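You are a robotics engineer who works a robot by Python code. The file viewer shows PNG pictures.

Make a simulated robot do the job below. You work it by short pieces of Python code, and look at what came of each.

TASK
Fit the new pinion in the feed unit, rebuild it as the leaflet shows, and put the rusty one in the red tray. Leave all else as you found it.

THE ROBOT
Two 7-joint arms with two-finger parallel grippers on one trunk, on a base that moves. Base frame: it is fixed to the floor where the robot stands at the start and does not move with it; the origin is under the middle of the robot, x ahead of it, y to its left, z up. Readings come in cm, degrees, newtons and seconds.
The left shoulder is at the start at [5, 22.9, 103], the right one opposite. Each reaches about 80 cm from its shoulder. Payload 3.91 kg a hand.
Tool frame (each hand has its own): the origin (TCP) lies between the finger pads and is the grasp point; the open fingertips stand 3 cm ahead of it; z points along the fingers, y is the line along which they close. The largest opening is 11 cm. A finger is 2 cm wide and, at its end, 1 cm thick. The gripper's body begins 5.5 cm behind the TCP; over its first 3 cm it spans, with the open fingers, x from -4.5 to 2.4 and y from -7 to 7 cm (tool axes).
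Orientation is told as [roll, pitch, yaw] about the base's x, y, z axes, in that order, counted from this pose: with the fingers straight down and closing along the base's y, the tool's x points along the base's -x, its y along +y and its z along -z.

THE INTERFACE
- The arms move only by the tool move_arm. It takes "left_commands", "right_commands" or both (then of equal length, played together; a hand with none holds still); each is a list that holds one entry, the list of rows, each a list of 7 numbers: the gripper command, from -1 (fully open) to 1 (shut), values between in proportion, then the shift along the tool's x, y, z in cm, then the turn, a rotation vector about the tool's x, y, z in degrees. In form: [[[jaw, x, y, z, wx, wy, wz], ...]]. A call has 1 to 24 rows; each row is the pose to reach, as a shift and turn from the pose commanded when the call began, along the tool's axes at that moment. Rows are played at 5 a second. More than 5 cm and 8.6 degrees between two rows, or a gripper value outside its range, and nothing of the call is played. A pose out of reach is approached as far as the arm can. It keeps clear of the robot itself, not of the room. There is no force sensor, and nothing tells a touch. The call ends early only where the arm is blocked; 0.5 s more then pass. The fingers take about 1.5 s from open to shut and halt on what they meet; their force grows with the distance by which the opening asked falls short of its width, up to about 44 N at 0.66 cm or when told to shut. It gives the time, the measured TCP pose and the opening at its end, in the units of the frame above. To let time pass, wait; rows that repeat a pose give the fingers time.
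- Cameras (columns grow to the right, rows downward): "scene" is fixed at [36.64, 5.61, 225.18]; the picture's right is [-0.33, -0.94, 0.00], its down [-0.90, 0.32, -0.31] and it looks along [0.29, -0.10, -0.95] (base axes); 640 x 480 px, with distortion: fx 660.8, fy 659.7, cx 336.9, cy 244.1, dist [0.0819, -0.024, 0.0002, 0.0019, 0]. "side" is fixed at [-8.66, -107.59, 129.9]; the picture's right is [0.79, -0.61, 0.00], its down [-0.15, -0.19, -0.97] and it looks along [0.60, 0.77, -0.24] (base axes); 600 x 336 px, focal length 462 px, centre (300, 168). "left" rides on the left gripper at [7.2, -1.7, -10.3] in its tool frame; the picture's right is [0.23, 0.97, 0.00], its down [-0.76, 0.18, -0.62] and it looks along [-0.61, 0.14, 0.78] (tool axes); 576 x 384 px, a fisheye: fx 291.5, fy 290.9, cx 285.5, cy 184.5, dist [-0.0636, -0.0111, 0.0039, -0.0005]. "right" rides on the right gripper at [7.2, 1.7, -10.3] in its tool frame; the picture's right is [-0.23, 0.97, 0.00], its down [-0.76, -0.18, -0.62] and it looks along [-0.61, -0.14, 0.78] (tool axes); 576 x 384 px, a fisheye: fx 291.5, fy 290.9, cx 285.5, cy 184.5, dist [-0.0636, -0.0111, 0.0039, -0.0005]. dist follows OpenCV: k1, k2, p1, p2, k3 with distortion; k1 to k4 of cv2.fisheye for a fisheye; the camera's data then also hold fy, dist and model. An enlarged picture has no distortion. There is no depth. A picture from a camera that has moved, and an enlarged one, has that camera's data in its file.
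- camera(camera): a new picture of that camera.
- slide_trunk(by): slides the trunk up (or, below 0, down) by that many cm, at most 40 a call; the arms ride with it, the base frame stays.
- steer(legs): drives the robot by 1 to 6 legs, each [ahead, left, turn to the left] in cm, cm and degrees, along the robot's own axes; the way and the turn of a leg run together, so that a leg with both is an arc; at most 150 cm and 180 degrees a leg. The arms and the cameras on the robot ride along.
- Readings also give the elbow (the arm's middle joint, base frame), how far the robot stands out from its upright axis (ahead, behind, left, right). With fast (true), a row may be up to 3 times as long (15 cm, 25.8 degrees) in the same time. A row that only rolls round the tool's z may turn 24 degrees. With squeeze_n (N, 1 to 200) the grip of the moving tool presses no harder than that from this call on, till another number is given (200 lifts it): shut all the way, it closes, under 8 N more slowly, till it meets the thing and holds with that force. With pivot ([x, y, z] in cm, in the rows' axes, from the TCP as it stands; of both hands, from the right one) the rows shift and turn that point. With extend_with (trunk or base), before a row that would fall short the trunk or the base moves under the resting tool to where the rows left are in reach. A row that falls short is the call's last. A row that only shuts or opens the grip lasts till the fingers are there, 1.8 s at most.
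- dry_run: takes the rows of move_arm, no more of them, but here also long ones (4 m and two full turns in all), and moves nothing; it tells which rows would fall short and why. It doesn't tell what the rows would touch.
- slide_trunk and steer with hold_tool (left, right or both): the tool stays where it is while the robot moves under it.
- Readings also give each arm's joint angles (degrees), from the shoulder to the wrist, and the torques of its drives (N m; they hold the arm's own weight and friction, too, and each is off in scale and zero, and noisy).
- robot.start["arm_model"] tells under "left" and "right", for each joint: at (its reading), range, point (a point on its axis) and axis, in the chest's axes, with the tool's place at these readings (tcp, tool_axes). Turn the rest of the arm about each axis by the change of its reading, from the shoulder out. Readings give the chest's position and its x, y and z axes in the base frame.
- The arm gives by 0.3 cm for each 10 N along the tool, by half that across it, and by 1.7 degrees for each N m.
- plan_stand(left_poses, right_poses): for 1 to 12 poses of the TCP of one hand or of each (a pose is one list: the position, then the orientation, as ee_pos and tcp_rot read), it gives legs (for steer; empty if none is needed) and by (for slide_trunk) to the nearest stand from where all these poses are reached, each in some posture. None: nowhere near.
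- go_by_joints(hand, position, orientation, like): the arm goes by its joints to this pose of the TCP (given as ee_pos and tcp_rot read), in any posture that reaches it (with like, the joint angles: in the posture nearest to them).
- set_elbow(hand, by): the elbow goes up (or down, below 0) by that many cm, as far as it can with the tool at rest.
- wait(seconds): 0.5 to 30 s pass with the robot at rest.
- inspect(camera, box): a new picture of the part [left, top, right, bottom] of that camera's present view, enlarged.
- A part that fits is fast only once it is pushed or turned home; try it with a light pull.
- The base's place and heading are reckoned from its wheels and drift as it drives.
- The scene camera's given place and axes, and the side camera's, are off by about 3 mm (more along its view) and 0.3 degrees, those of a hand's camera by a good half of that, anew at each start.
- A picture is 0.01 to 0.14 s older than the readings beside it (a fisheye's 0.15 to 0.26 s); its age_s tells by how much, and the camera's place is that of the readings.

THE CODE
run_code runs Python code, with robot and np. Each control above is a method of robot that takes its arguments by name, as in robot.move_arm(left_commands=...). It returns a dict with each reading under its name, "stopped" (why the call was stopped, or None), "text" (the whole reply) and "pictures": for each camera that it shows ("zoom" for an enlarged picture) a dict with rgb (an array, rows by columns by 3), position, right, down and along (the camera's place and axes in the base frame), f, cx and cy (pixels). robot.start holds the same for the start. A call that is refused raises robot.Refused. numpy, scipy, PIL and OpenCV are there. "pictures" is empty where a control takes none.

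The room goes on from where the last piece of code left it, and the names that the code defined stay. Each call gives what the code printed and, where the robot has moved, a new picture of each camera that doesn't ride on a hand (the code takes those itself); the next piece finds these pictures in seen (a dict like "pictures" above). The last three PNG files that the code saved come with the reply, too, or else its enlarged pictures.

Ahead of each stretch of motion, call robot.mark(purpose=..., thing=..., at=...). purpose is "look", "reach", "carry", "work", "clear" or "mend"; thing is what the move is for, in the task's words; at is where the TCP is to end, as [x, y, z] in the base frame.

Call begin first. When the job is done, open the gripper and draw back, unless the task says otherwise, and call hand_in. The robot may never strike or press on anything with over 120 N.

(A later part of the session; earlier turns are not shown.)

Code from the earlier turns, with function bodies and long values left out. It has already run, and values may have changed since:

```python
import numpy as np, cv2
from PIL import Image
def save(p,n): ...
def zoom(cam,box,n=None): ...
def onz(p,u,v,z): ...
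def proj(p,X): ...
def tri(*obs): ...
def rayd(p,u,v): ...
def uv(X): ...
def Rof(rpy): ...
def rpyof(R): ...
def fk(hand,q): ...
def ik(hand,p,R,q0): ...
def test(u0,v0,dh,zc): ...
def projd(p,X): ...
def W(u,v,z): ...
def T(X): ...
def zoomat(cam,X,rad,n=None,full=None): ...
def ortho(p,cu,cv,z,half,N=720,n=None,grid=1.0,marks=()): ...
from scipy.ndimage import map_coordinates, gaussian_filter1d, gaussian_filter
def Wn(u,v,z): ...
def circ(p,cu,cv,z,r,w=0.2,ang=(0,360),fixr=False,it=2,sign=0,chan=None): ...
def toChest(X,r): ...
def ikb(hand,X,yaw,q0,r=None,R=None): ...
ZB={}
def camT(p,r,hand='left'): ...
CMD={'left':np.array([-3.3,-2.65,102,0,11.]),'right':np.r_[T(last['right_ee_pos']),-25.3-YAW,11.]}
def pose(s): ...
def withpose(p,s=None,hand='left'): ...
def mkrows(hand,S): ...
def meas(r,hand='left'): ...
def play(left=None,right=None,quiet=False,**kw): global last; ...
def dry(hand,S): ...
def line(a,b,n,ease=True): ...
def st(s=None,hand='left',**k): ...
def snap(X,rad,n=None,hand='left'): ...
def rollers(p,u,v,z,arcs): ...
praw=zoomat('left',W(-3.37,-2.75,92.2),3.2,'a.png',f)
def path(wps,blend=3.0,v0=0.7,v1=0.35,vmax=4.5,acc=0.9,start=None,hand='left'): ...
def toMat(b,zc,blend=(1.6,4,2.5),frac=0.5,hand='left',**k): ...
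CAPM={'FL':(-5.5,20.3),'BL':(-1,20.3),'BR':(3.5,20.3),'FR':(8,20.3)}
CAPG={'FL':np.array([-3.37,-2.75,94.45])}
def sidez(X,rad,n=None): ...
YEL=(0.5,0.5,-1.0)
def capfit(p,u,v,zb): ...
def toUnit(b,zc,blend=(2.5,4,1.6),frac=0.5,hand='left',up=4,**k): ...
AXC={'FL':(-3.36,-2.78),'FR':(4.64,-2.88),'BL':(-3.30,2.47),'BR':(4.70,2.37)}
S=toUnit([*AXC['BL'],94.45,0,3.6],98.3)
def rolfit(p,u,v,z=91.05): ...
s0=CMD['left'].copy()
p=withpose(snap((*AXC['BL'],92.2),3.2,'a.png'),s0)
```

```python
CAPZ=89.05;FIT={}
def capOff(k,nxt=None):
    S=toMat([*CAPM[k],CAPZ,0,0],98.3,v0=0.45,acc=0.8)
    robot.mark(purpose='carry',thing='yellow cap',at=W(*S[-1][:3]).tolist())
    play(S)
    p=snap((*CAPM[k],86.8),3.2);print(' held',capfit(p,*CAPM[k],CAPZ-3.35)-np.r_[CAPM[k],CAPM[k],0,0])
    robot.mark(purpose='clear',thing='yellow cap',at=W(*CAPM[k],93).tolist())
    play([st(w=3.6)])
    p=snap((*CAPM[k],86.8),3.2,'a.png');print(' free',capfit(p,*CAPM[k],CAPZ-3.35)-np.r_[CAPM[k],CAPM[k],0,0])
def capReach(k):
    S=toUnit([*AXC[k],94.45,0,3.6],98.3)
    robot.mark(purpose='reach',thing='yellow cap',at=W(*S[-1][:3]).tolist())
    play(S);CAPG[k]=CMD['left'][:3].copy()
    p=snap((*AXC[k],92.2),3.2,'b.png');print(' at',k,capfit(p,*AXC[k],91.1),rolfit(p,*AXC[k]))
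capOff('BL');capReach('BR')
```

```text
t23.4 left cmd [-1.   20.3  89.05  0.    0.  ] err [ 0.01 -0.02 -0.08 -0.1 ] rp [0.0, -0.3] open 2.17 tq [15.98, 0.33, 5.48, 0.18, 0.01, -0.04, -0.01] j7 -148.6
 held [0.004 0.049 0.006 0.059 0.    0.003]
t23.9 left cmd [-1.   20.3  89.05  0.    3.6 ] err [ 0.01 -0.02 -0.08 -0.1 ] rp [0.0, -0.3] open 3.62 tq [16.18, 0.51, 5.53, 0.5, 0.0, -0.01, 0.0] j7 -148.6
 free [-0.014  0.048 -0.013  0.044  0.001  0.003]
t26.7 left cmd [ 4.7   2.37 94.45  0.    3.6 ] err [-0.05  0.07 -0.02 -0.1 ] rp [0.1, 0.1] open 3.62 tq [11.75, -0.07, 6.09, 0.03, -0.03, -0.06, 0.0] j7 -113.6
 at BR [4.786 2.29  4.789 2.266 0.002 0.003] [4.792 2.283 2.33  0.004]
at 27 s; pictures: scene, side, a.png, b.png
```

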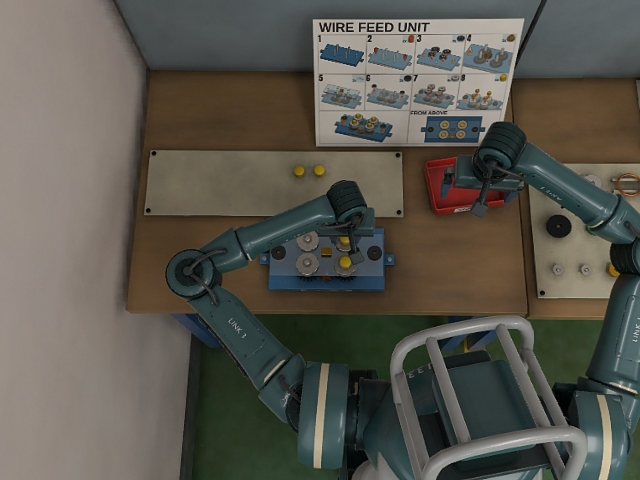

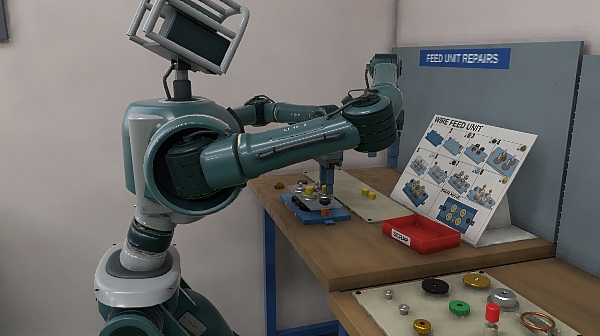

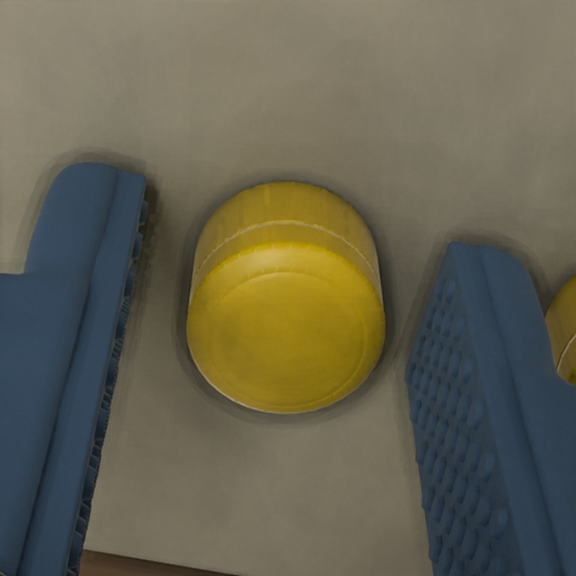

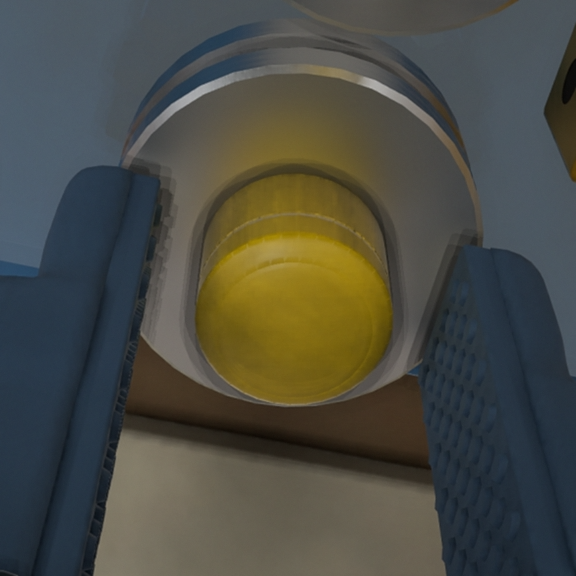

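```python
def capGrip(k,u,v):
    robot.mark(purpose='work',thing='yellow cap',at=W(u,v,94.45).tolist())
    play([st(u=u,v=v),st(u=u,v=v,w=0)]);CAPG[k]=CMD['left'][:3].copy()
    p=snap((u,v,92.2),3.2);FIT['cap'+k]=capfit(p,u,v,91.1);print(' gripped',FIT['cap'+k],rolfit(p,u,v))
capGrip('BR',4.77,2.32)
capOff('BR');AXC['FR']=(4.70,-2.92);capReach('FR')
```

```text
t27.7 left cmd [ 4.77  2.32 94.45  0.    0.  ] err [-0.07 -0.06  0.06 -0.1 ] rp [0.1, 0.0] open 2.17 tq [11.59, -0.42, 6.05, 0.29, 0.1, -0.26, 0.0] j7 -113.5
 gripped [4.759 2.348 4.76  2.394 0.003 0.003] [4.767 2.314 2.33  0.003]
t30.5 left cmd [ 3.5  20.3  89.05  0.    0.  ] err [-0.1   0.08 -0.01 -0.1 ] rp [0.1, 0.0] open 2.13 tq [16.63, 0.68, 5.42, 0.47, 0.01, -0.04, 0.06] j7 -144.5
 held [-0.009  0.029 -0.008  0.072  0.003  0.003]
t31.0 left cmd [ 3.5  20.3  89.05  0.    3.6 ] err [-0.09  0.07  0.   -0.1 ] rp [0.1, 0.0] open 3.56 tq [16.18, 0.45, 5.66, 0.6, 0.02, 0.0, 0.04] j7 -144.5
 free [ 0.017 -0.052  0.019 -0.059  0.001  0.003]
t34.0 left cmd [ 4.7  -2.92 94.45  0.    3.6 ] err [ 0.18 -0.02 -0.11 -0.1 ] rp [0.1, 0.0] open 3.56 tq [10.14, -0.45, 5.52, 0.31, -0.01, -0.03, 0.06] j7 -105.5
 at FR [ 4.556 -2.82   4.55  -2.787  0.002  0.002] [ 4.565 -2.849  2.33   0.003]
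at 34 s; pictures: scene, side, a.png, b.png
```

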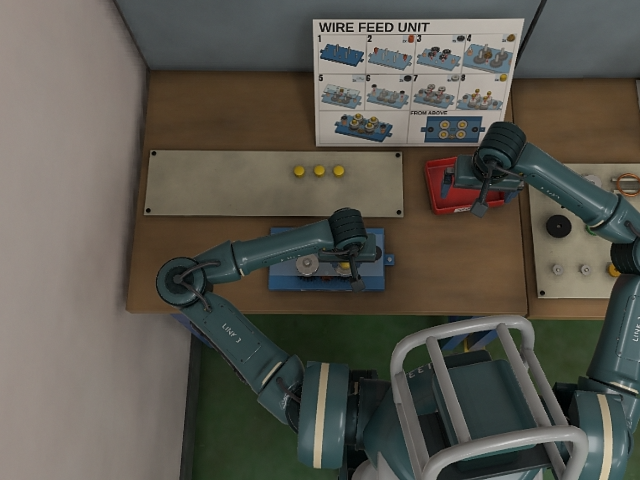

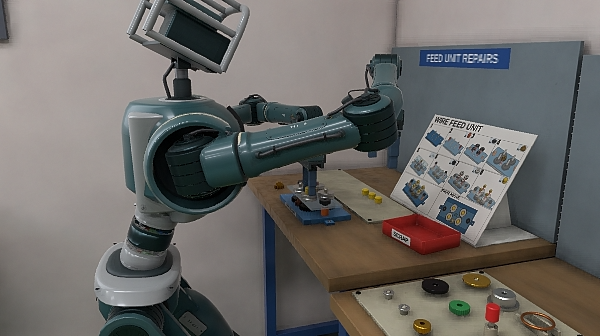

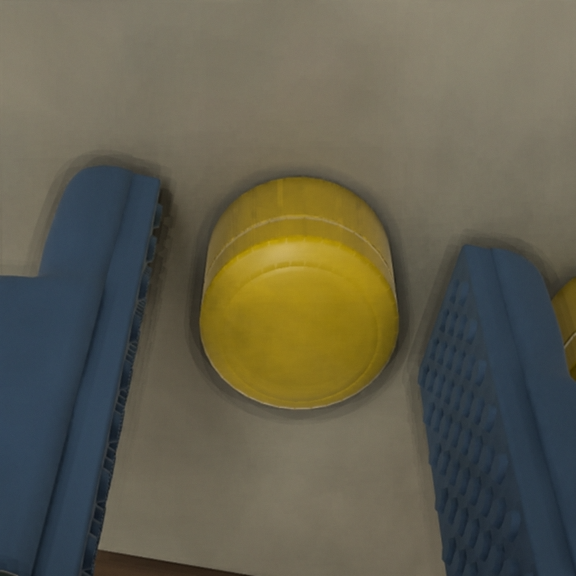

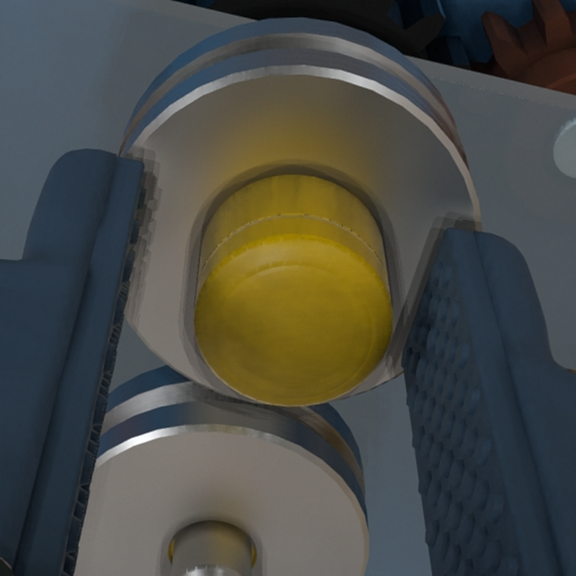

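```python
capGrip('FR',4.58,-2.84)
capOff('FR')
AXC={'FL':(-3.36,-2.78),'FR':(4.62,-2.86),'BL':(-3.29,2.48),'BR':(4.74,2.35)}
p=sidez((4,-2.6,91),4,'b.png')
q=zoom('scene',[285,220,370,284],'c.png')
```

```text
t34.9 left cmd [ 4.58 -2.84 94.45  0.    0.  ] err [ 0.05 -0.01 -0.07 -0.1 ] rp [0.1, 0.0] open 2.19 tq [10.25, -0.4, 5.43, 0.01, 0.02, -0.04, 0.0] j7 -105.9
 gripped [ 4.565 -2.777  4.561 -2.72   0.003  0.002] [ 4.576 -2.815  2.33   0.003]
t38.1 left cmd [ 8.   20.3  89.05  0.    0.  ] err [-0.07  0.01  0.06 -0.2 ] rp [0.1, 0.1] open 2.16 tq [16.75, 0.75, 5.5, 0.59, -0.03, -0.07, 0.04] j7 -141.1
 held [-0.015  0.064 -0.014  0.117  0.003  0.003]
t38.7 left cmd [ 8.   20.3  89.05  0.    3.6 ] err [-0.09  0.01  0.07 -0.1 ] rp [0.1, 0.1] open 3.57 tq [16.66, 0.28, 5.27, 0.36, -0.01, -0.04, 0.02] j7 -141.1
 free [ 0.024 -0.051  0.029 -0.083  0.002  0.003]
at 39 s; pictures: scene, side, a.png, b.png, c.png
```

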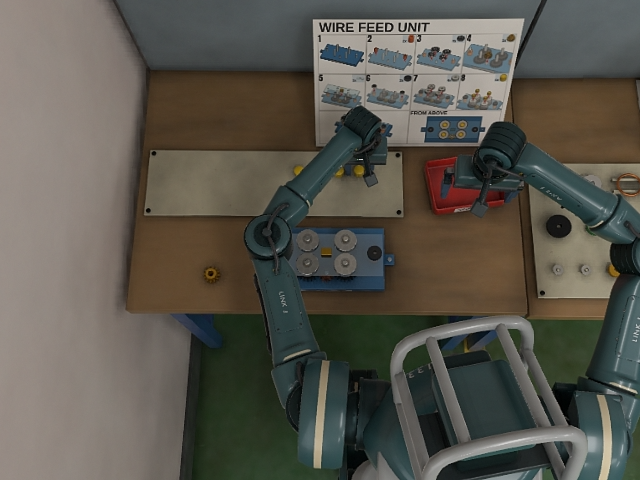

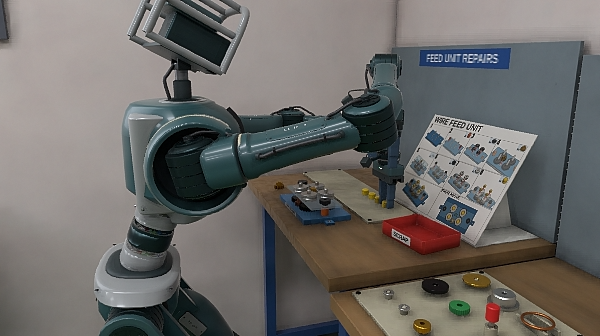

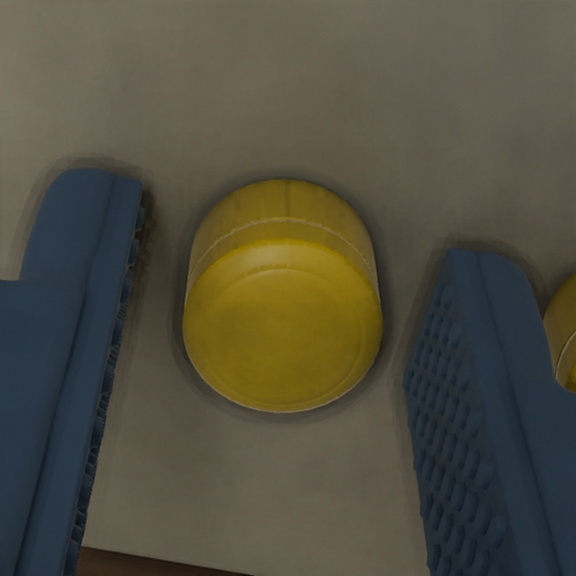

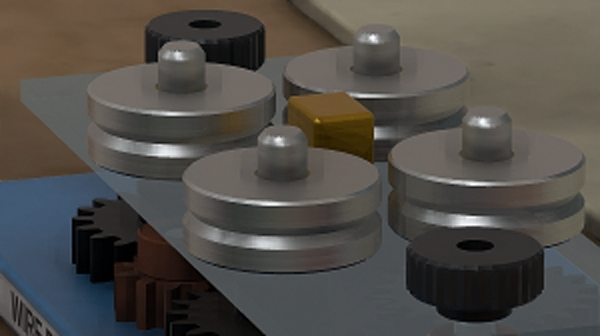

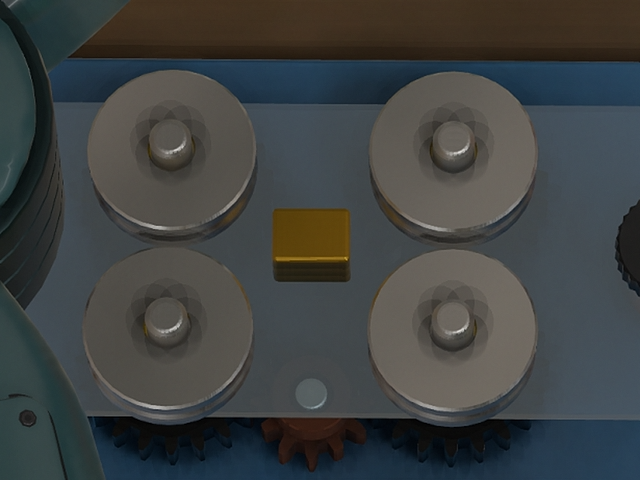

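```python
ROLM={'BR':(12,13.6),'FR':(5,13.6),'BL':(-2,13.6),'FL':(-9,13.6)};ROLG={};RZ=92.58;RMZ=89.0
def rolfit2(p,u,v,z):
    a=circ(p,u,v,z,2.33,w=.3,ang=(215,325),sign=1,fixr=True,it=3)
    b=circ(p,u,v,z,2.33,w=.3,ang=(50,130),fixr=True,it=3)
    return np.r_[a[:2],b[:2],a[3],b[3]]
def rolReach(k):
    S=toUnit([*AXC[k],RZ,0,6.0],97.3,v1=0.3)
    robot.mark(purpose='reach',thing='roller',at=W(*S[-1][:3]).tolist())
    play(S)
    p=snap((*AXC[k],90.8),3.6,'b.png');f=rolfit2(p,*AXC[k],91.05);print(' at',k,f);return p,f
p,f=rolReach('BR')
ortho(p,*AXC['BR'],91.05,3.3,N=660,grid=.5,n='a.png',marks=[(*f[:2],2.33)]);
sidez((4,2.6,91),4,'c.png');
```

```text
t41.7 left cmd [ 4.74  2.35 92.58  0.    6.  ] err [ 0.09  0.16 -0.14 -0.1 ] rp [0.1, 0.1] open 6.04 tq [10.75, 0.43, 5.85, 0.27, 0.01, 0.1, -0.02] j7 -113.5
 at BR [4.664 2.32  4.681 2.385 0.003 0.004]
at 42 s; pictures: scene, side, b.png, a.png, c.png
```

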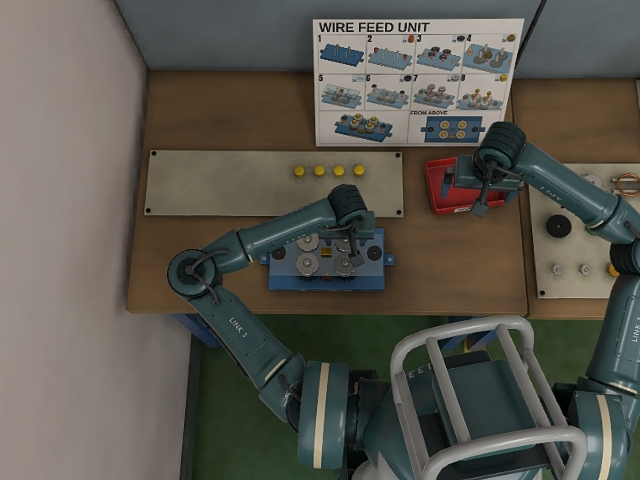

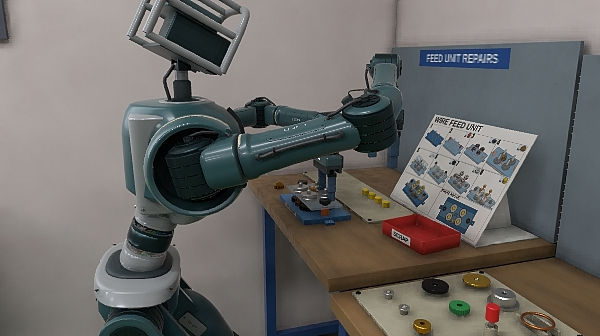

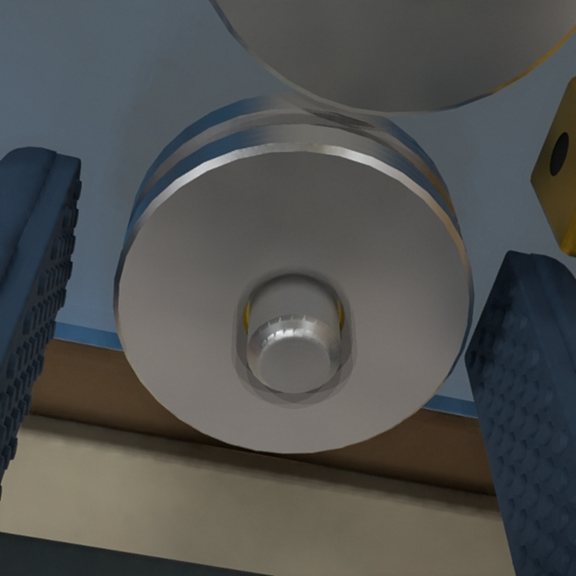

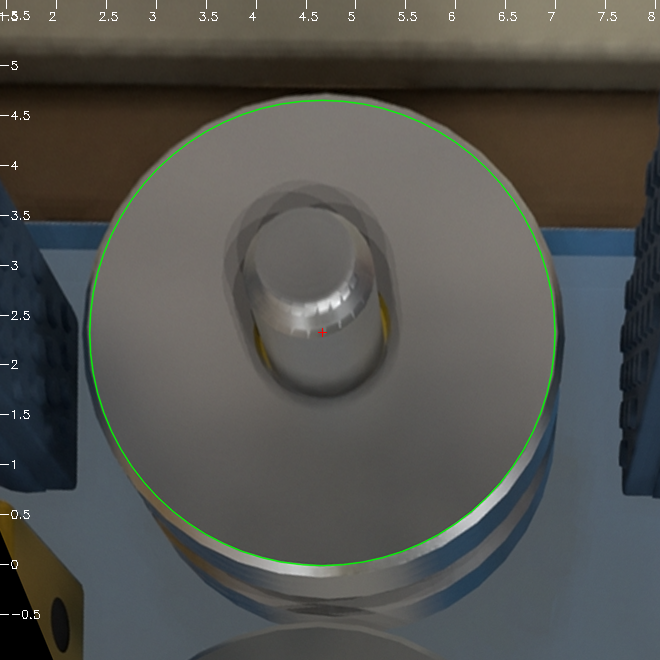

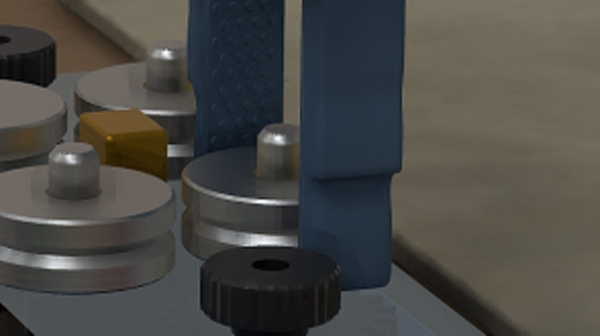

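```python
def rolOff(k,u,v):
    robot.mark(purpose='work',thing='roller',at=W(u,v,RZ).tolist())
    play([st(u=u,v=v),st(u=u,v=v,w=0)]);ROLG[k]=CMD['left'][:3].copy()
    p=snap((u,v,90.8),3.6);FIT['rol'+k]=rolfit2(p,u,v,91.05);print(' gripped',FIT['rol'+k]-np.r_[u,v,u,v,0,0])
    S=toMat([*ROLM[k],RMZ,0,0],97.7,blend=(1.5,3,2.5),frac=0.62 if k[0]=='F' else 0.45,v0=0.45,acc=0.7)
    robot.mark(purpose='carry',thing='roller',at=W(*S[-1][:3]).tolist())
    play(S);m=ROLM[k];zt=RMZ-RZ+91.05
    p=snap((*m,zt-.25),3.6);print(' held',rolfit2(p,*m,zt)-np.r_[m,m,0,0])
    robot.mark(purpose='clear',thing='roller',at=W(*m,93).tolist())
    play([st(w=6.0)])
    p=snap((*m,zt-.25),3.6,'a.png');FIT['rolM'+k]=rolfit2(p,*m,zt);print(' free',FIT['rolM'+k]-np.r_[m,m,0,0])
rolOff('BR',4.68,2.33)
p,f=rolReach('FR')
```

```text
t42.8 left cmd [ 4.68  2.33 92.58  0.    0.  ] err [ 0.13  0.18 -0.14 -0.1 ] rp [0.0, 0.1] open 4.67 tq [11.44, -0.34, 5.94, 0.03, 0.0, 0.0, 0.02] j7 -113.5
 gripped [-0.007 -0.013  0.007  0.054  0.003  0.004]
t45.7 left cmd [12.  13.6 89.   0.   0. ] err [-0.01 -0.06 -0.11 -0.2 ] rp [0.0, 0.1] open 4.67 tq [16.33, 0.59, 6.76, 0.34, 0.01, -0.1, -0.02] j7 -124.5
 held [-0.005 -0.012  0.011  0.045  0.004  0.007]
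t46.3 left cmd [12.  13.6 89.   0.   6. ] err [-0.01 -0.03 -0.11 -0.1 ] rp [0.0, 0.0] open 6.04 tq [14.86, -0.21, 6.24, 0.3, -0.04, 0.04, 0.02] j7 -124.5
 free [ 0.002 -0.111  0.011 -0.153  0.003  0.003]
t49.1 left cmd [ 4.62 -2.86 92.58  0.    6.  ] err [-0.03 -0.13 -0.1  -0.2 ] rp [0.0, 0.1] open 6.04 tq [9.68, 0.72, 5.55, -0.05, -0.06, -0.06, -0.04] j7 -106.0
 at FR [ 4.698 -2.843  4.7   -2.86   0.003  0.003]
at 49 s; pictures: scene, side, a.png, b.png
```

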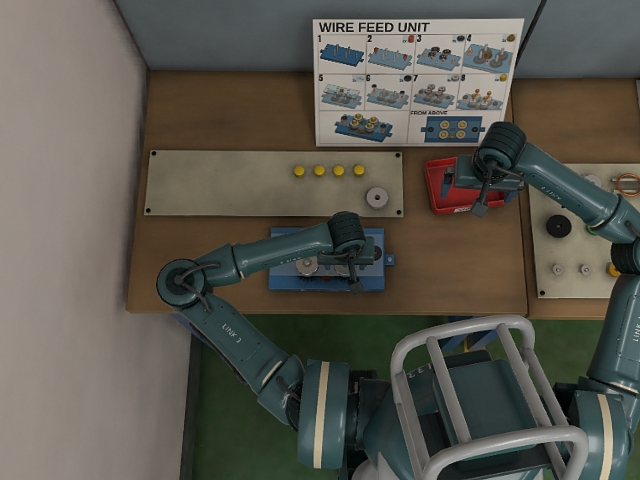

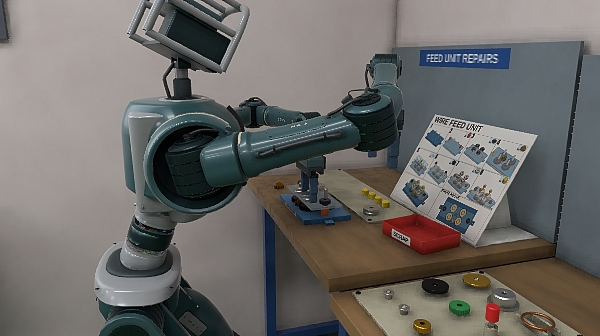

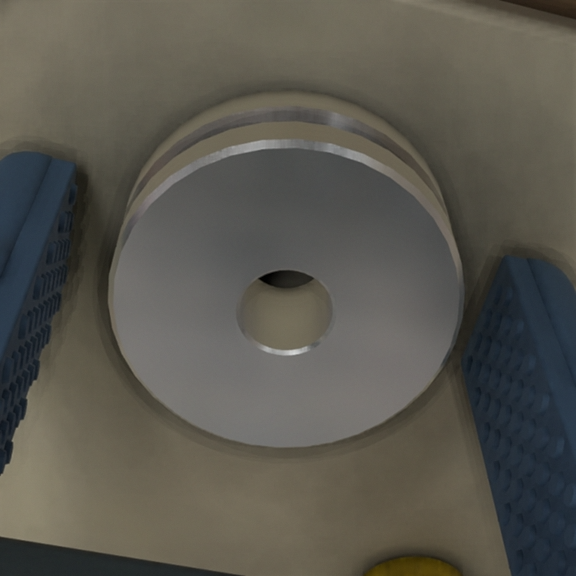

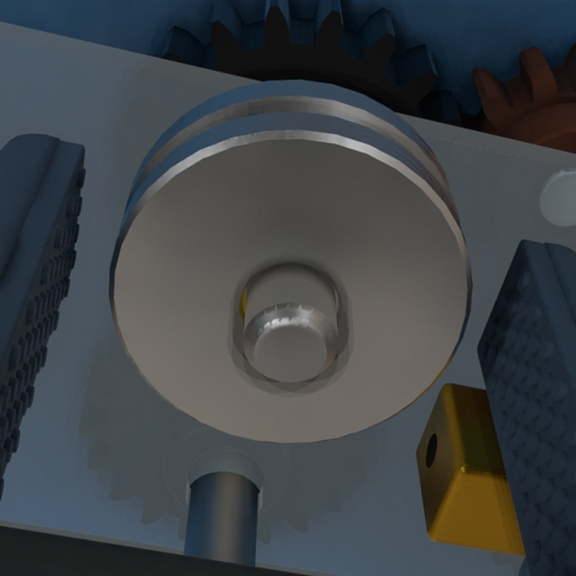

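```python
ROLMZ={'BR':89.0}
def rolOff(k,f):
    u=(f[0]+f[2])/2;h=(f[3]-f[1])/0.4;v=(f[1]+f[3])/2-0.6*h
    print(' u,v,h',u,v,h)
    robot.mark(purpose='work',thing='roller',at=W(u,v,RZ).tolist())
    play([st(u=u,v=v),st(u=u,v=v,w=0)]);ROLG[k]=CMD['left'][:3].copy()
    p=snap((u,v,90.8),3.6);g=FIT['rol'+k]=rolfit2(p,u,v,91.05);print(' gripped',g-np.r_[u,v,u,v,0,0])
    z=ROLMZ[k]=88.92-np.clip((g[3]-g[1])/0.4,-.2,.2)
    S=toMat([*ROLM[k],z,0,0],97.7,blend=(1.5,3,2.5),frac=0.62 if k[0]=='F' else 0.45,v0=0.45,acc=0.7)
    robot.mark(purpose='carry',thing='roller',at=W(*S[-1][:3]).tolist())
    play(S);m=ROLM[k];zt=z-RZ+91.05
    p=snap((*m,zt-.25),3.6);print(' held',rolfit2(p,*m,zt)-np.r_[m,m,0,0])
    robot.mark(purpose='clear',thing='roller',at=W(*m,93).tolist())
    play([st(w=6.0)])
    p=snap((*m,zt-.25),3.6,'a.png');FIT['rolM'+k]=rolfit2(p,*m,zt);print(' free',FIT['rolM'+k]-np.r_[m,m,0,0])
rolOff('FR',f)
p,f=rolReach('BL')
```

```text
u,v,h 4.699123108184777 -2.826577948520124 -0.041928748440711594
t50.3 left cmd [ 4.7  -2.83 92.58  0.    0.  ] err [-0.16 -0.01  0.04 -0.2 ] rp [0.0, 0.0] open 4.65 tq [10.0, 0.39, 5.76, 0.27, 0.03, -0.08, -0.02] j7 -106.1
 gripped [ 0.009 -0.071  0.01  -0.067  0.003  0.003]
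t53.3 left cmd [ 5.   13.6  88.91  0.    0.  ] err [ 0.03 -0.01 -0.08 -0.2 ] rp [0.0, 0.0] open 4.65 tq [14.78, 0.83, 6.5, 0.67, -0.04, -0.05, 0.01] j7 -130.4
 held [ 0.007 -0.07   0.02  -0.053  0.003  0.004]
t53.8 left cmd [ 5.   13.6  88.91  0.    6.  ] err [ 0.03 -0.01 -0.08 -0.2 ] rp [0.0, 0.0] open 6.04 tq [14.47, 0.1, 6.26, 0.47, 0.01, -0.01, 0.0] j7 -130.4
 free [ 0.012 -0.081  0.022 -0.072  0.003  0.004]
t56.4 left cmd [-3.29  2.48 92.58  0.    6.  ] err [-0.23  0.03 -0.08 -0.2 ] rp [0.0, 0.0] open 6.04 tq [9.88, 0.6, 5.89, 0.55, -0.06, -0.11, 0.01] j7 -126.0
 at BL [-3.092  2.494 -3.081  2.48   0.002  0.003]
at 56 s; pictures: scene, side, a.png, b.png
```

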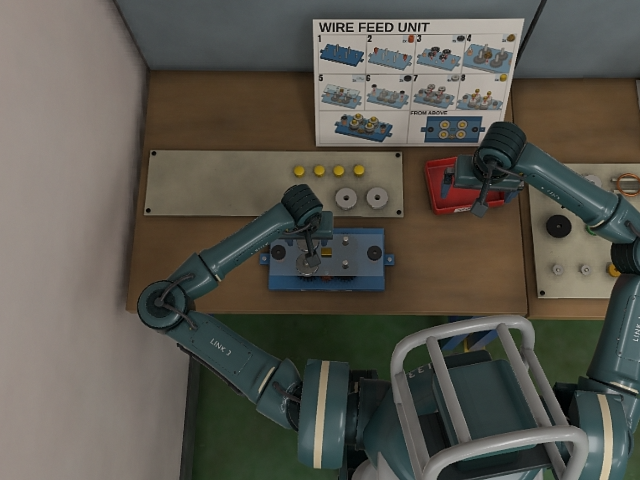

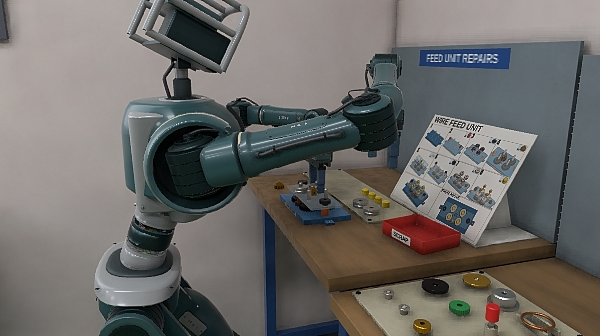

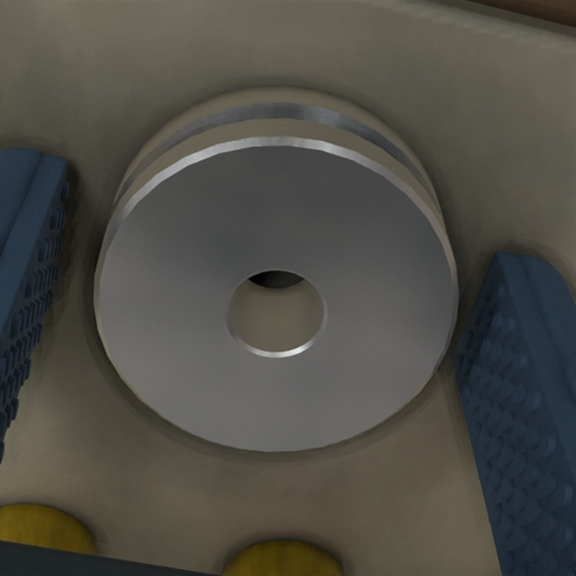

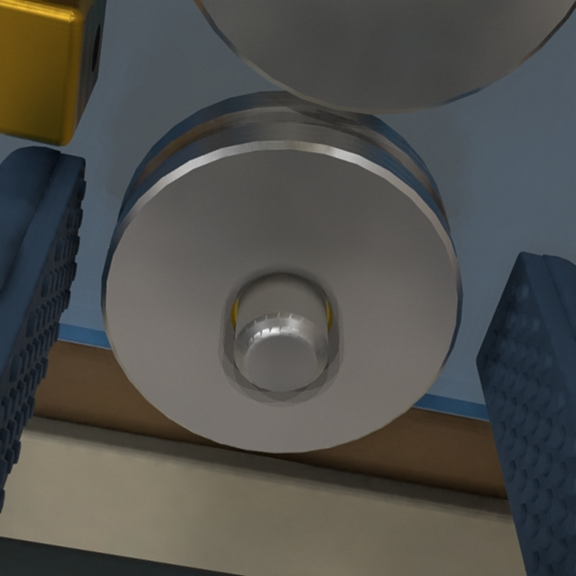

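```python
rolOff('BL',f)
p,f=rolReach('FL')
```

```text
u,v,h -3.086085545947241 2.5079797793764627 -0.034621993249631666
t57.6 left cmd [-3.09  2.51 92.58  0.    0.  ] err [-0.07  0.11  0.02 -0.1 ] rp [0.2, 0.0] open 4.68 tq [9.95, -0.77, 6.32, 0.96, 0.23, -0.51, 0.06] j7 -125.5
 gripped [-0.005 -0.067  0.013 -0.017  0.003  0.004]
t60.9 left cmd [-2.  13.6 88.8  0.   0. ] err [ 0.02 -0.05  0.06 -0.1 ] rp [0.1, 0.0] open 4.68 tq [14.71, 0.94, 6.9, 0.73, -0.06, -0.08, 0.04] j7 -138.0
 held [-0.005 -0.067  0.012 -0.023  0.003  0.007]
t61.5 left cmd [-2.  13.6 88.8  0.   6. ] err [ 0.03 -0.04  0.09 -0.1 ] rp [0.2, -0.1] open 6.05 tq [13.99, 0.18, 6.21, 0.46, 0.01, 0.01, -0.01] j7 -138.0
 free [-0.008 -0.081  0.009 -0.053  0.003  0.005]
t64.1 left cmd [-3.36 -2.78 92.58  0.    6.  ] err [-0.03 -0.05 -0.03 -0.1 ] rp [0.3, 0.0] open 6.05 tq [8.23, -0.08, 5.58, 0.26, -0.01, -0.05, 0.05] j7 -120.0
 at FL [-3.321 -2.787 -3.312 -2.877  0.004  0.004]
at 64 s; pictures: scene, side, a.png, b.png
```

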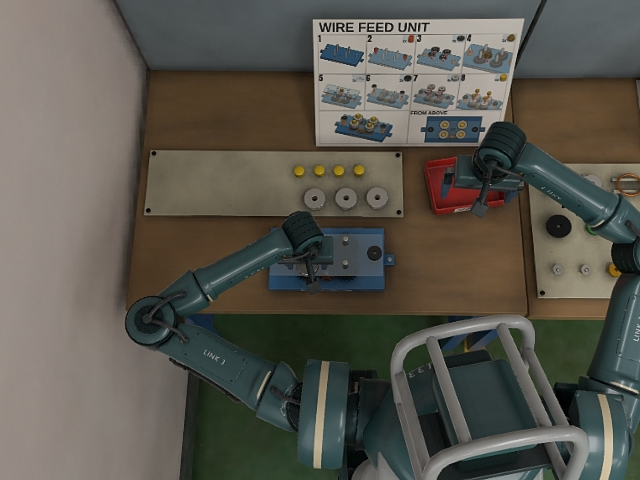

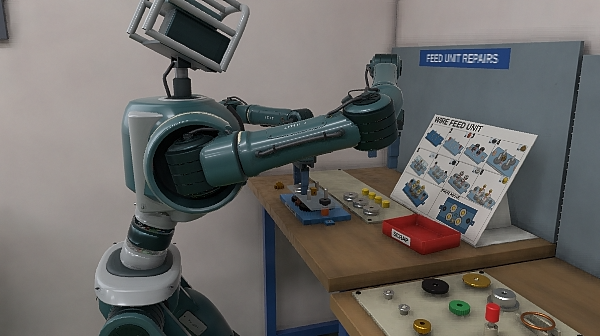

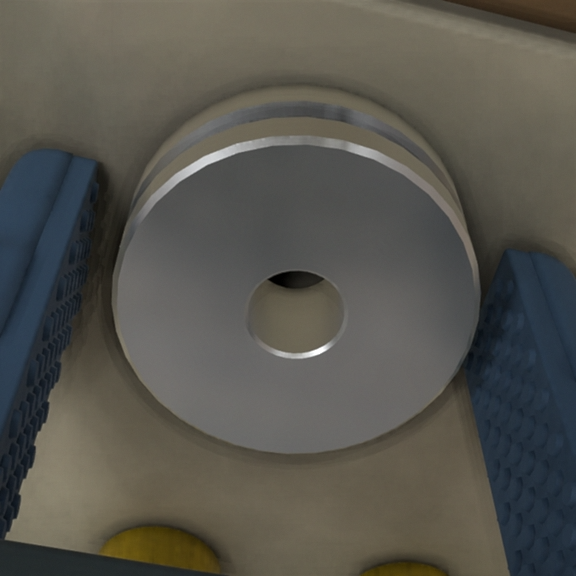

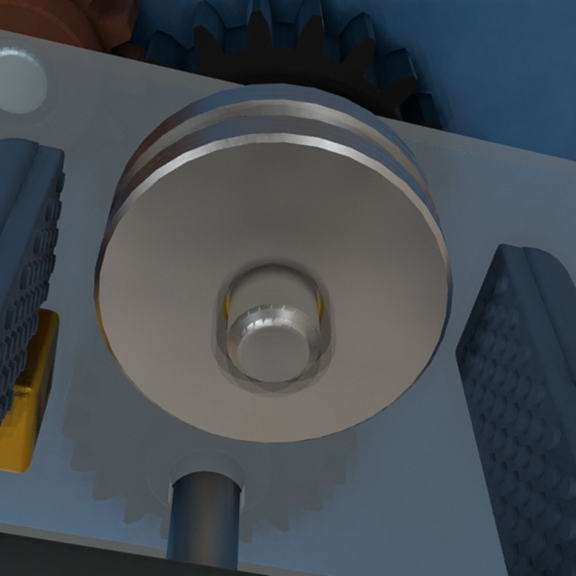

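```python
PnL=snap((-9.55,-0.1,90.5),2.6);PnR=snap((10.9,-0.4,90.5),2.6);Ppin=snap((0.6,-4.8,88),3.2)
f[1]-=0.07;f[3]-=0.07
rolOff('FL',f)
pb=lambda p:withpose(p,[-3.3,-2.65,102,0,11])
a=ortho(pb(ZB['nL']),-9.55,-0.1,90.95,2.2,N=440,grid=.5);b=ortho(PnL,-9.55,-0.1,90.95,2.2,N=440,grid=.5)
c=ortho(pb(ZB['nR']),10.9,-0.4,90.95,2.2,N=440,grid=.5);d=ortho(PnR,10.9,-0.4,90.95,2.2,N=440,grid=.5)
Image.fromarray(np.vstack([np.hstack([a,b]),np.hstack([c,d])])).save('b.png')
sidez((10.2,0,89.5),3.2,'c.png');
```

```text
u,v,h -3.316361509658151 -2.7675865692946386 -0.22369469034253187
t65.3 left cmd [-3.32 -2.77 92.58  0.    0.  ] err [-0.06 -0.06 -0.02 -0.1 ] rp [0.2, 0.0] open 4.65 tq [8.51, 0.26, 5.59, 0.39, -0.01, -0.04, 0.04] j7 -120.0
 gripped [ 0.011  0.018  0.018 -0.008  0.003  0.004]
t68.4 left cmd [-9.   13.6  88.98  0.    0.  ] err [ 0.06  0.05  0.11 -0.1 ] rp [0.3, 0.0] open 4.65 tq [13.71, 0.34, 6.94, 0.76, -0.02, -0.01, 0.02] j7 -147.4
 held [0.014 0.02  0.032 0.005 0.003 0.004]
t68.9 left cmd [-9.   13.6  88.98  0.    6.  ] err [ 0.07  0.07  0.13 -0.1 ] rp [0.2, -0.1] open 5.96 tq [12.56, 0.16, 6.19, 0.47, -0.01, -0.01, -0.02] j7 -147.5
 free [ 0.008 -0.027  0.027 -0.087  0.004  0.004]
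at 69 s; pictures: scene, side, a.png, b.png, c.png
```

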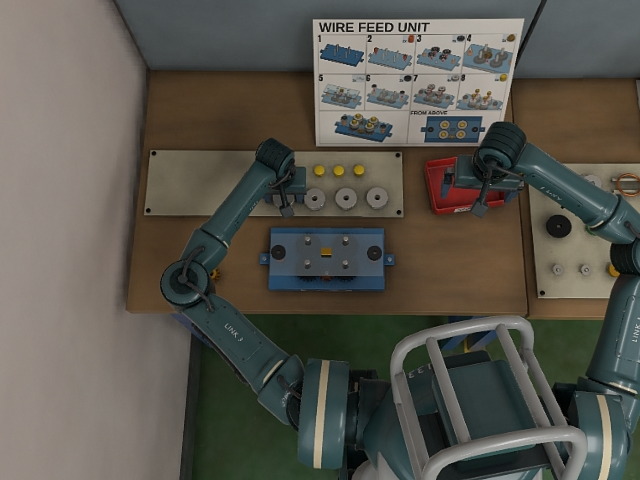

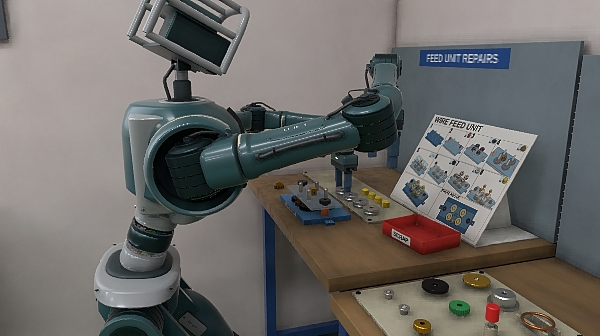

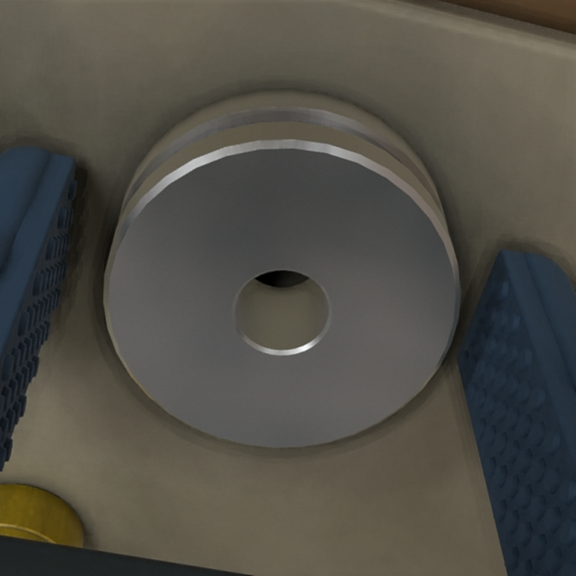

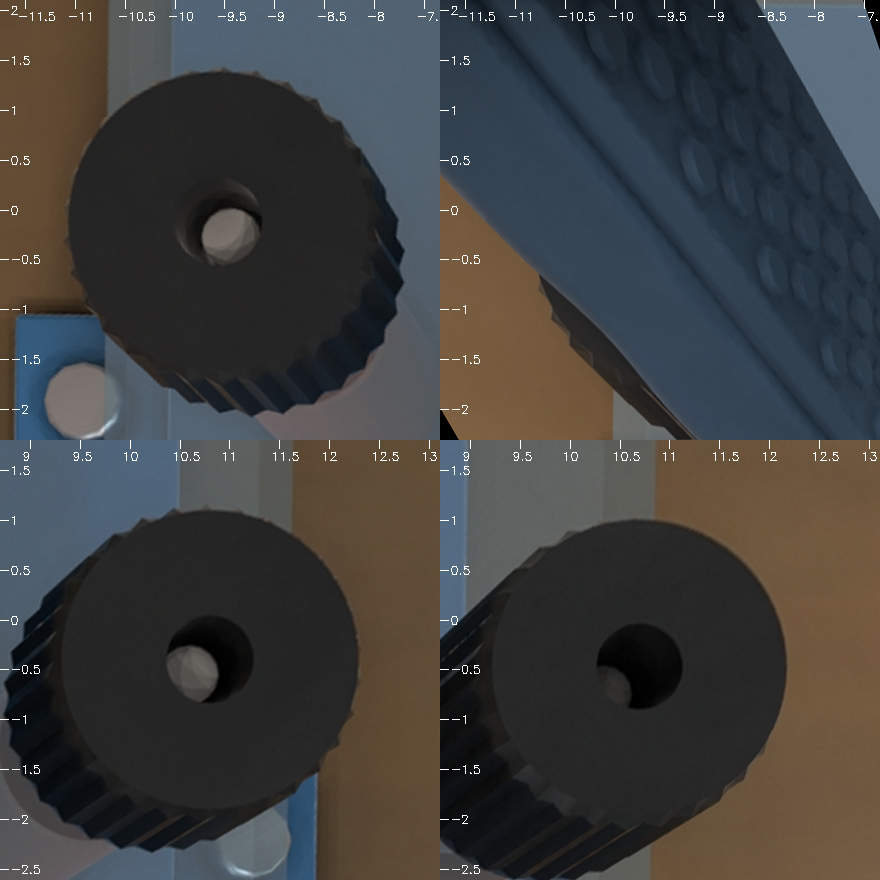

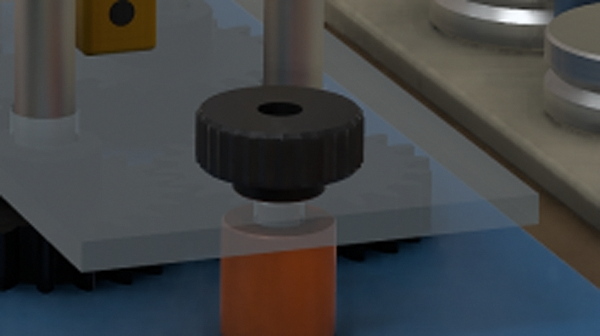

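```python
NUT={'L':(-9.59,-0.08),'R':(10.89,-0.36)};NZ=92.62
S=toUnit([*NUT['L'],NZ,-25,4.4],96.5,v1=0.3,up=3.2)
print(len(S),dry('left',S))
robot.mark(purpose='reach',thing='left black nut',at=W(*S[-1][:3]).tolist())
play(S+[S[-1]]*2)
p=snap((*NUT['L'],90.6),2.8,'a.png')
ortho(p,*NUT['L'],90.88,2.4,N=600,grid=.5,n='b.png',marks=[(*NUT['L'],1.5),(*NUT['L'],.44)]);
print(dry('left',[st(yaw=-25+20*i) for i in range(1,17)]))
```

```text
10 every row is in reach
t71.4 left cmd [ -9.59  -0.08  92.62 -25.     4.4 ] err [0.01 0.08 0.06 0.  ] rp [0.2, -0.1] open 4.43 tq [8.05, 0.88, 6.04, 0.24, 0.03, -0.01, 0.01] j7 -159.3
every row is in reach
at 71 s; pictures: scene, side, a.png, b.png
```

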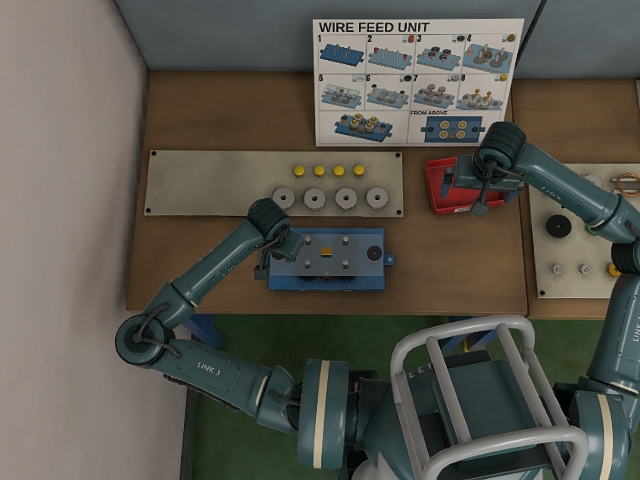

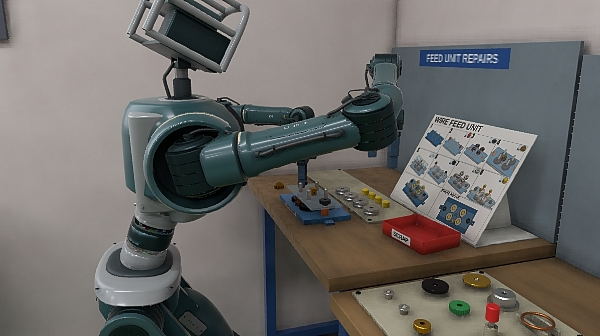

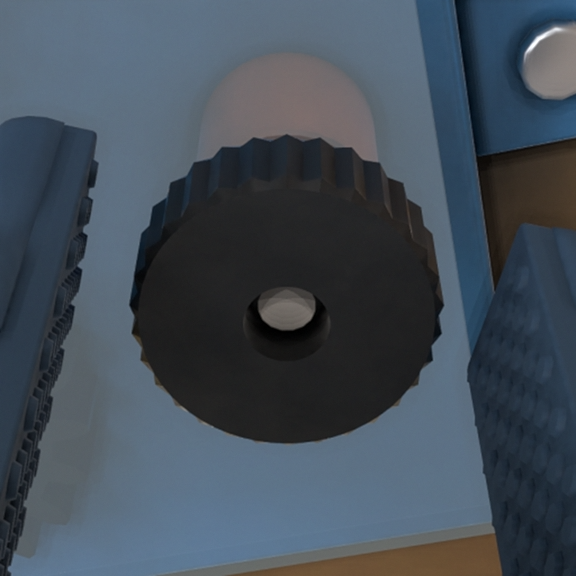

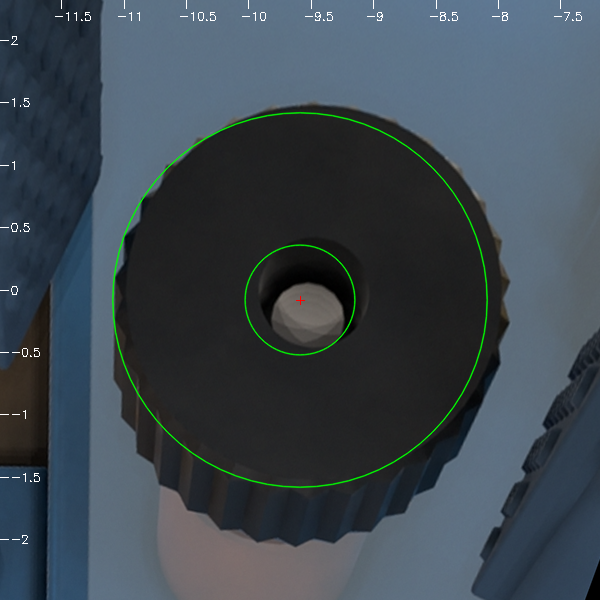

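```python
def tortho(p,z_below,half=2.4,N=600,n=None,marks=()):
    # plan view in the hand's own frame, z_below cm under the TCP
    q=withpose(p,[0,0,100,0,0],p['hand']);return ortho(q,0,0,100-z_below,half,N=N,grid=.5,n=n,marks=marks),q
def nutfit(p,zb=1.72):
    q=withpose(p,[0,0,100,0,0],p['hand'])
    a=circ(q,0,0,100-zb,1.51,w=.25,ang=(40,140),fixr=True,sign=1,it=3)
    b=circ(q,a[0],a[1],100-zb,0.435,w=.08,ang=(0,360),it=2)
    return np.r_[a[:2],a[3],b]
print(nutfit(p))
PN0=p
robot.mark(purpose='work',thing='left black nut',at=W(-9.49,-0.03,NZ).tolist())
play([st(u=-9.49,v=-0.03),st(u=-9.49,v=-0.03,w=0)])
p1=snap((*NUT['L'],90.6),2.8);print(nutfit(p1))
s=CMD['left'].copy()
play([st(s,yaw=s[3]+a,dz=0.06*a/100) for a in (8,25,48,71,90,100,100)])
p2=snap((*NUT['L'],90.6),2.8);print(nutfit(p2))
Image.fromarray(np.hstack([tortho(p1,1.72,1.8,500)[0],tortho(p2,1.72,1.8,500)[0]])).save('a.png')
sidez((-10.2,0,89.5),3.2,'c.png');
```

```text
[0.081 0.079 0.002 0.077 0.092 0.438 0.005]
t72.4 left cmd [ -9.49  -0.03  92.62 -25.     0.  ] err [-0.   0.1 -0.1  0. ] rp [0.2, -0.1] open 3.04 tq [8.15, 0.12, 5.59, 0.21, 0.05, 0.14, 0.01] j7 -159.1
[ 0.013 -0.06   0.002  0.008 -0.048  0.437  0.005]
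t74.0 left cmd [-9.49 -0.03 92.68 75.    0.  ] err [-0.15 -0.1  -0.05  0.  ] rp [0.1, -0.2] open 3.04 tq [8.18, -0.21, 6.5, 1.01, 0.29, -0.35, 0.03] j7 -59.4
[ 0.01  -0.055  0.001  0.008 -0.044  0.438  0.005]
at 74 s; pictures: scene, side, a.png, c.png
```

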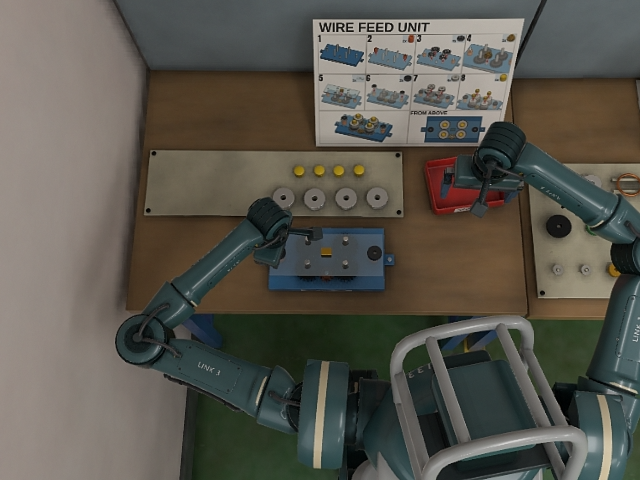

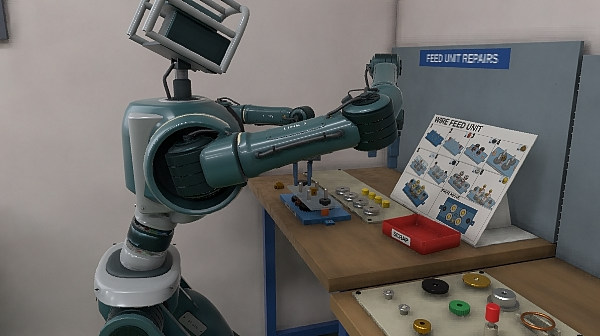

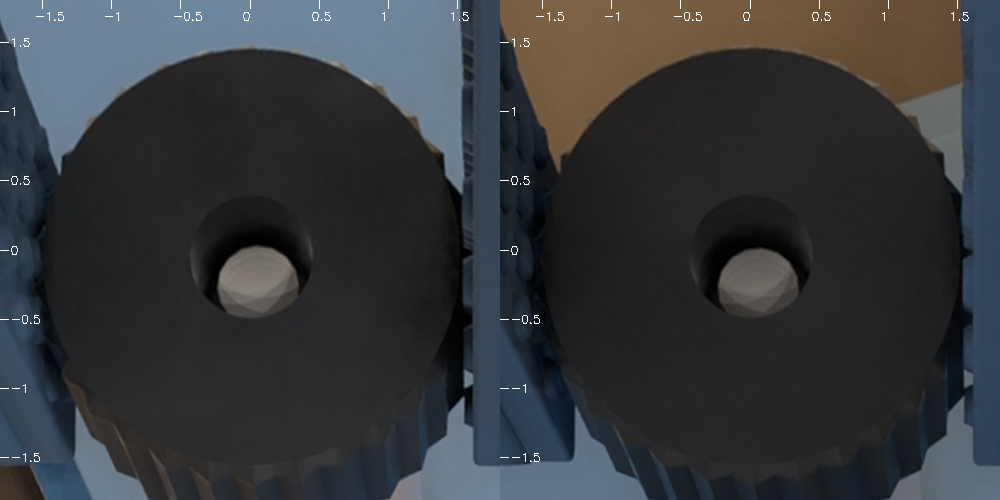

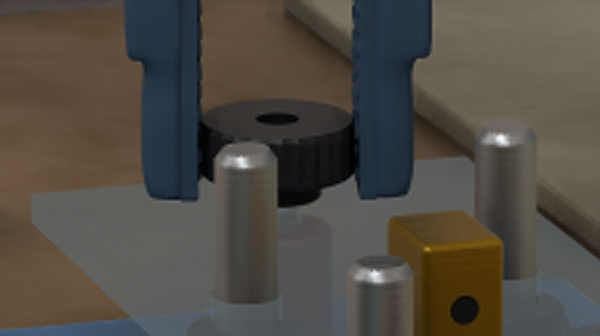

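```python
def studgap(p,zb=1.72,show=False):
    n=nutfit(p,zb);im,q=tortho(p,zb,0.8,320)
    k=319/1.6;g=im.astype(float).mean(2);x0=int((n[3]+0.05+0.8)*k)
    pr=gaussian_filter1d(g[:,x0-10:x0+11].mean(1),1.5,order=1)
    y0=int((0.8-n[4]-0.25)*k);y1=int((0.8-n[4]+0.42)*k);j=y0+pr[y0:y1].argmax()
    j=j+0.5*(pr[j-1]-pr[j+1])/(pr[j-1]-2*pr[j]+pr[j+1])
    return (n[4]-(0.8-j/k)+0.27)/0.62   # depth of the stud's tip under the nut's top
print(studgap(PN0),studgap(p1),studgap(p2))
def turn(a,dz,hold=1,hand='left'):
    s=CMD[hand].copy();n=int(np.ceil((abs(a)-2*9)/23.5));inc=np.r_[9,np.full(n,(abs(a)-18)/n),9];c=np.cumsum(inc)/abs(a)
    S=[st(s,yaw=s[3]+a*x,dz=dz*x) for x in c];return S+[S[-1]]*hold
play(turn(222,0.08+0.13,2))
p3=snap((*NUT['L'],90.6),2.8);print(nutfit(p3),studgap(p3))
Image.fromarray(np.hstack([tortho(p1,1.72,1.8,500)[0],tortho(p3,1.72,1.8,500)[0]])).save('a.png')
sidez((-10.2,0,89.5),3.2,'c.png');
```

```text
0.3235657435573863 0.31676793852922647 0.3498901168947434
t76.6 left cmd [ -9.49  -0.03  92.89 297.     0.  ] err [ 0.1  -0.02 -0.15  0.  ] rp [0.0, -0.2] open 3.04 tq [10.21, 0.77, 7.64, -0.44, -0.62, 0.35, 0.06] j7 163.0
[ 0.015 -0.062  0.002  0.009 -0.029  0.424  0.011] 0.45724715609948025
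at 77 s; pictures: scene, side, a.png, c.png
```

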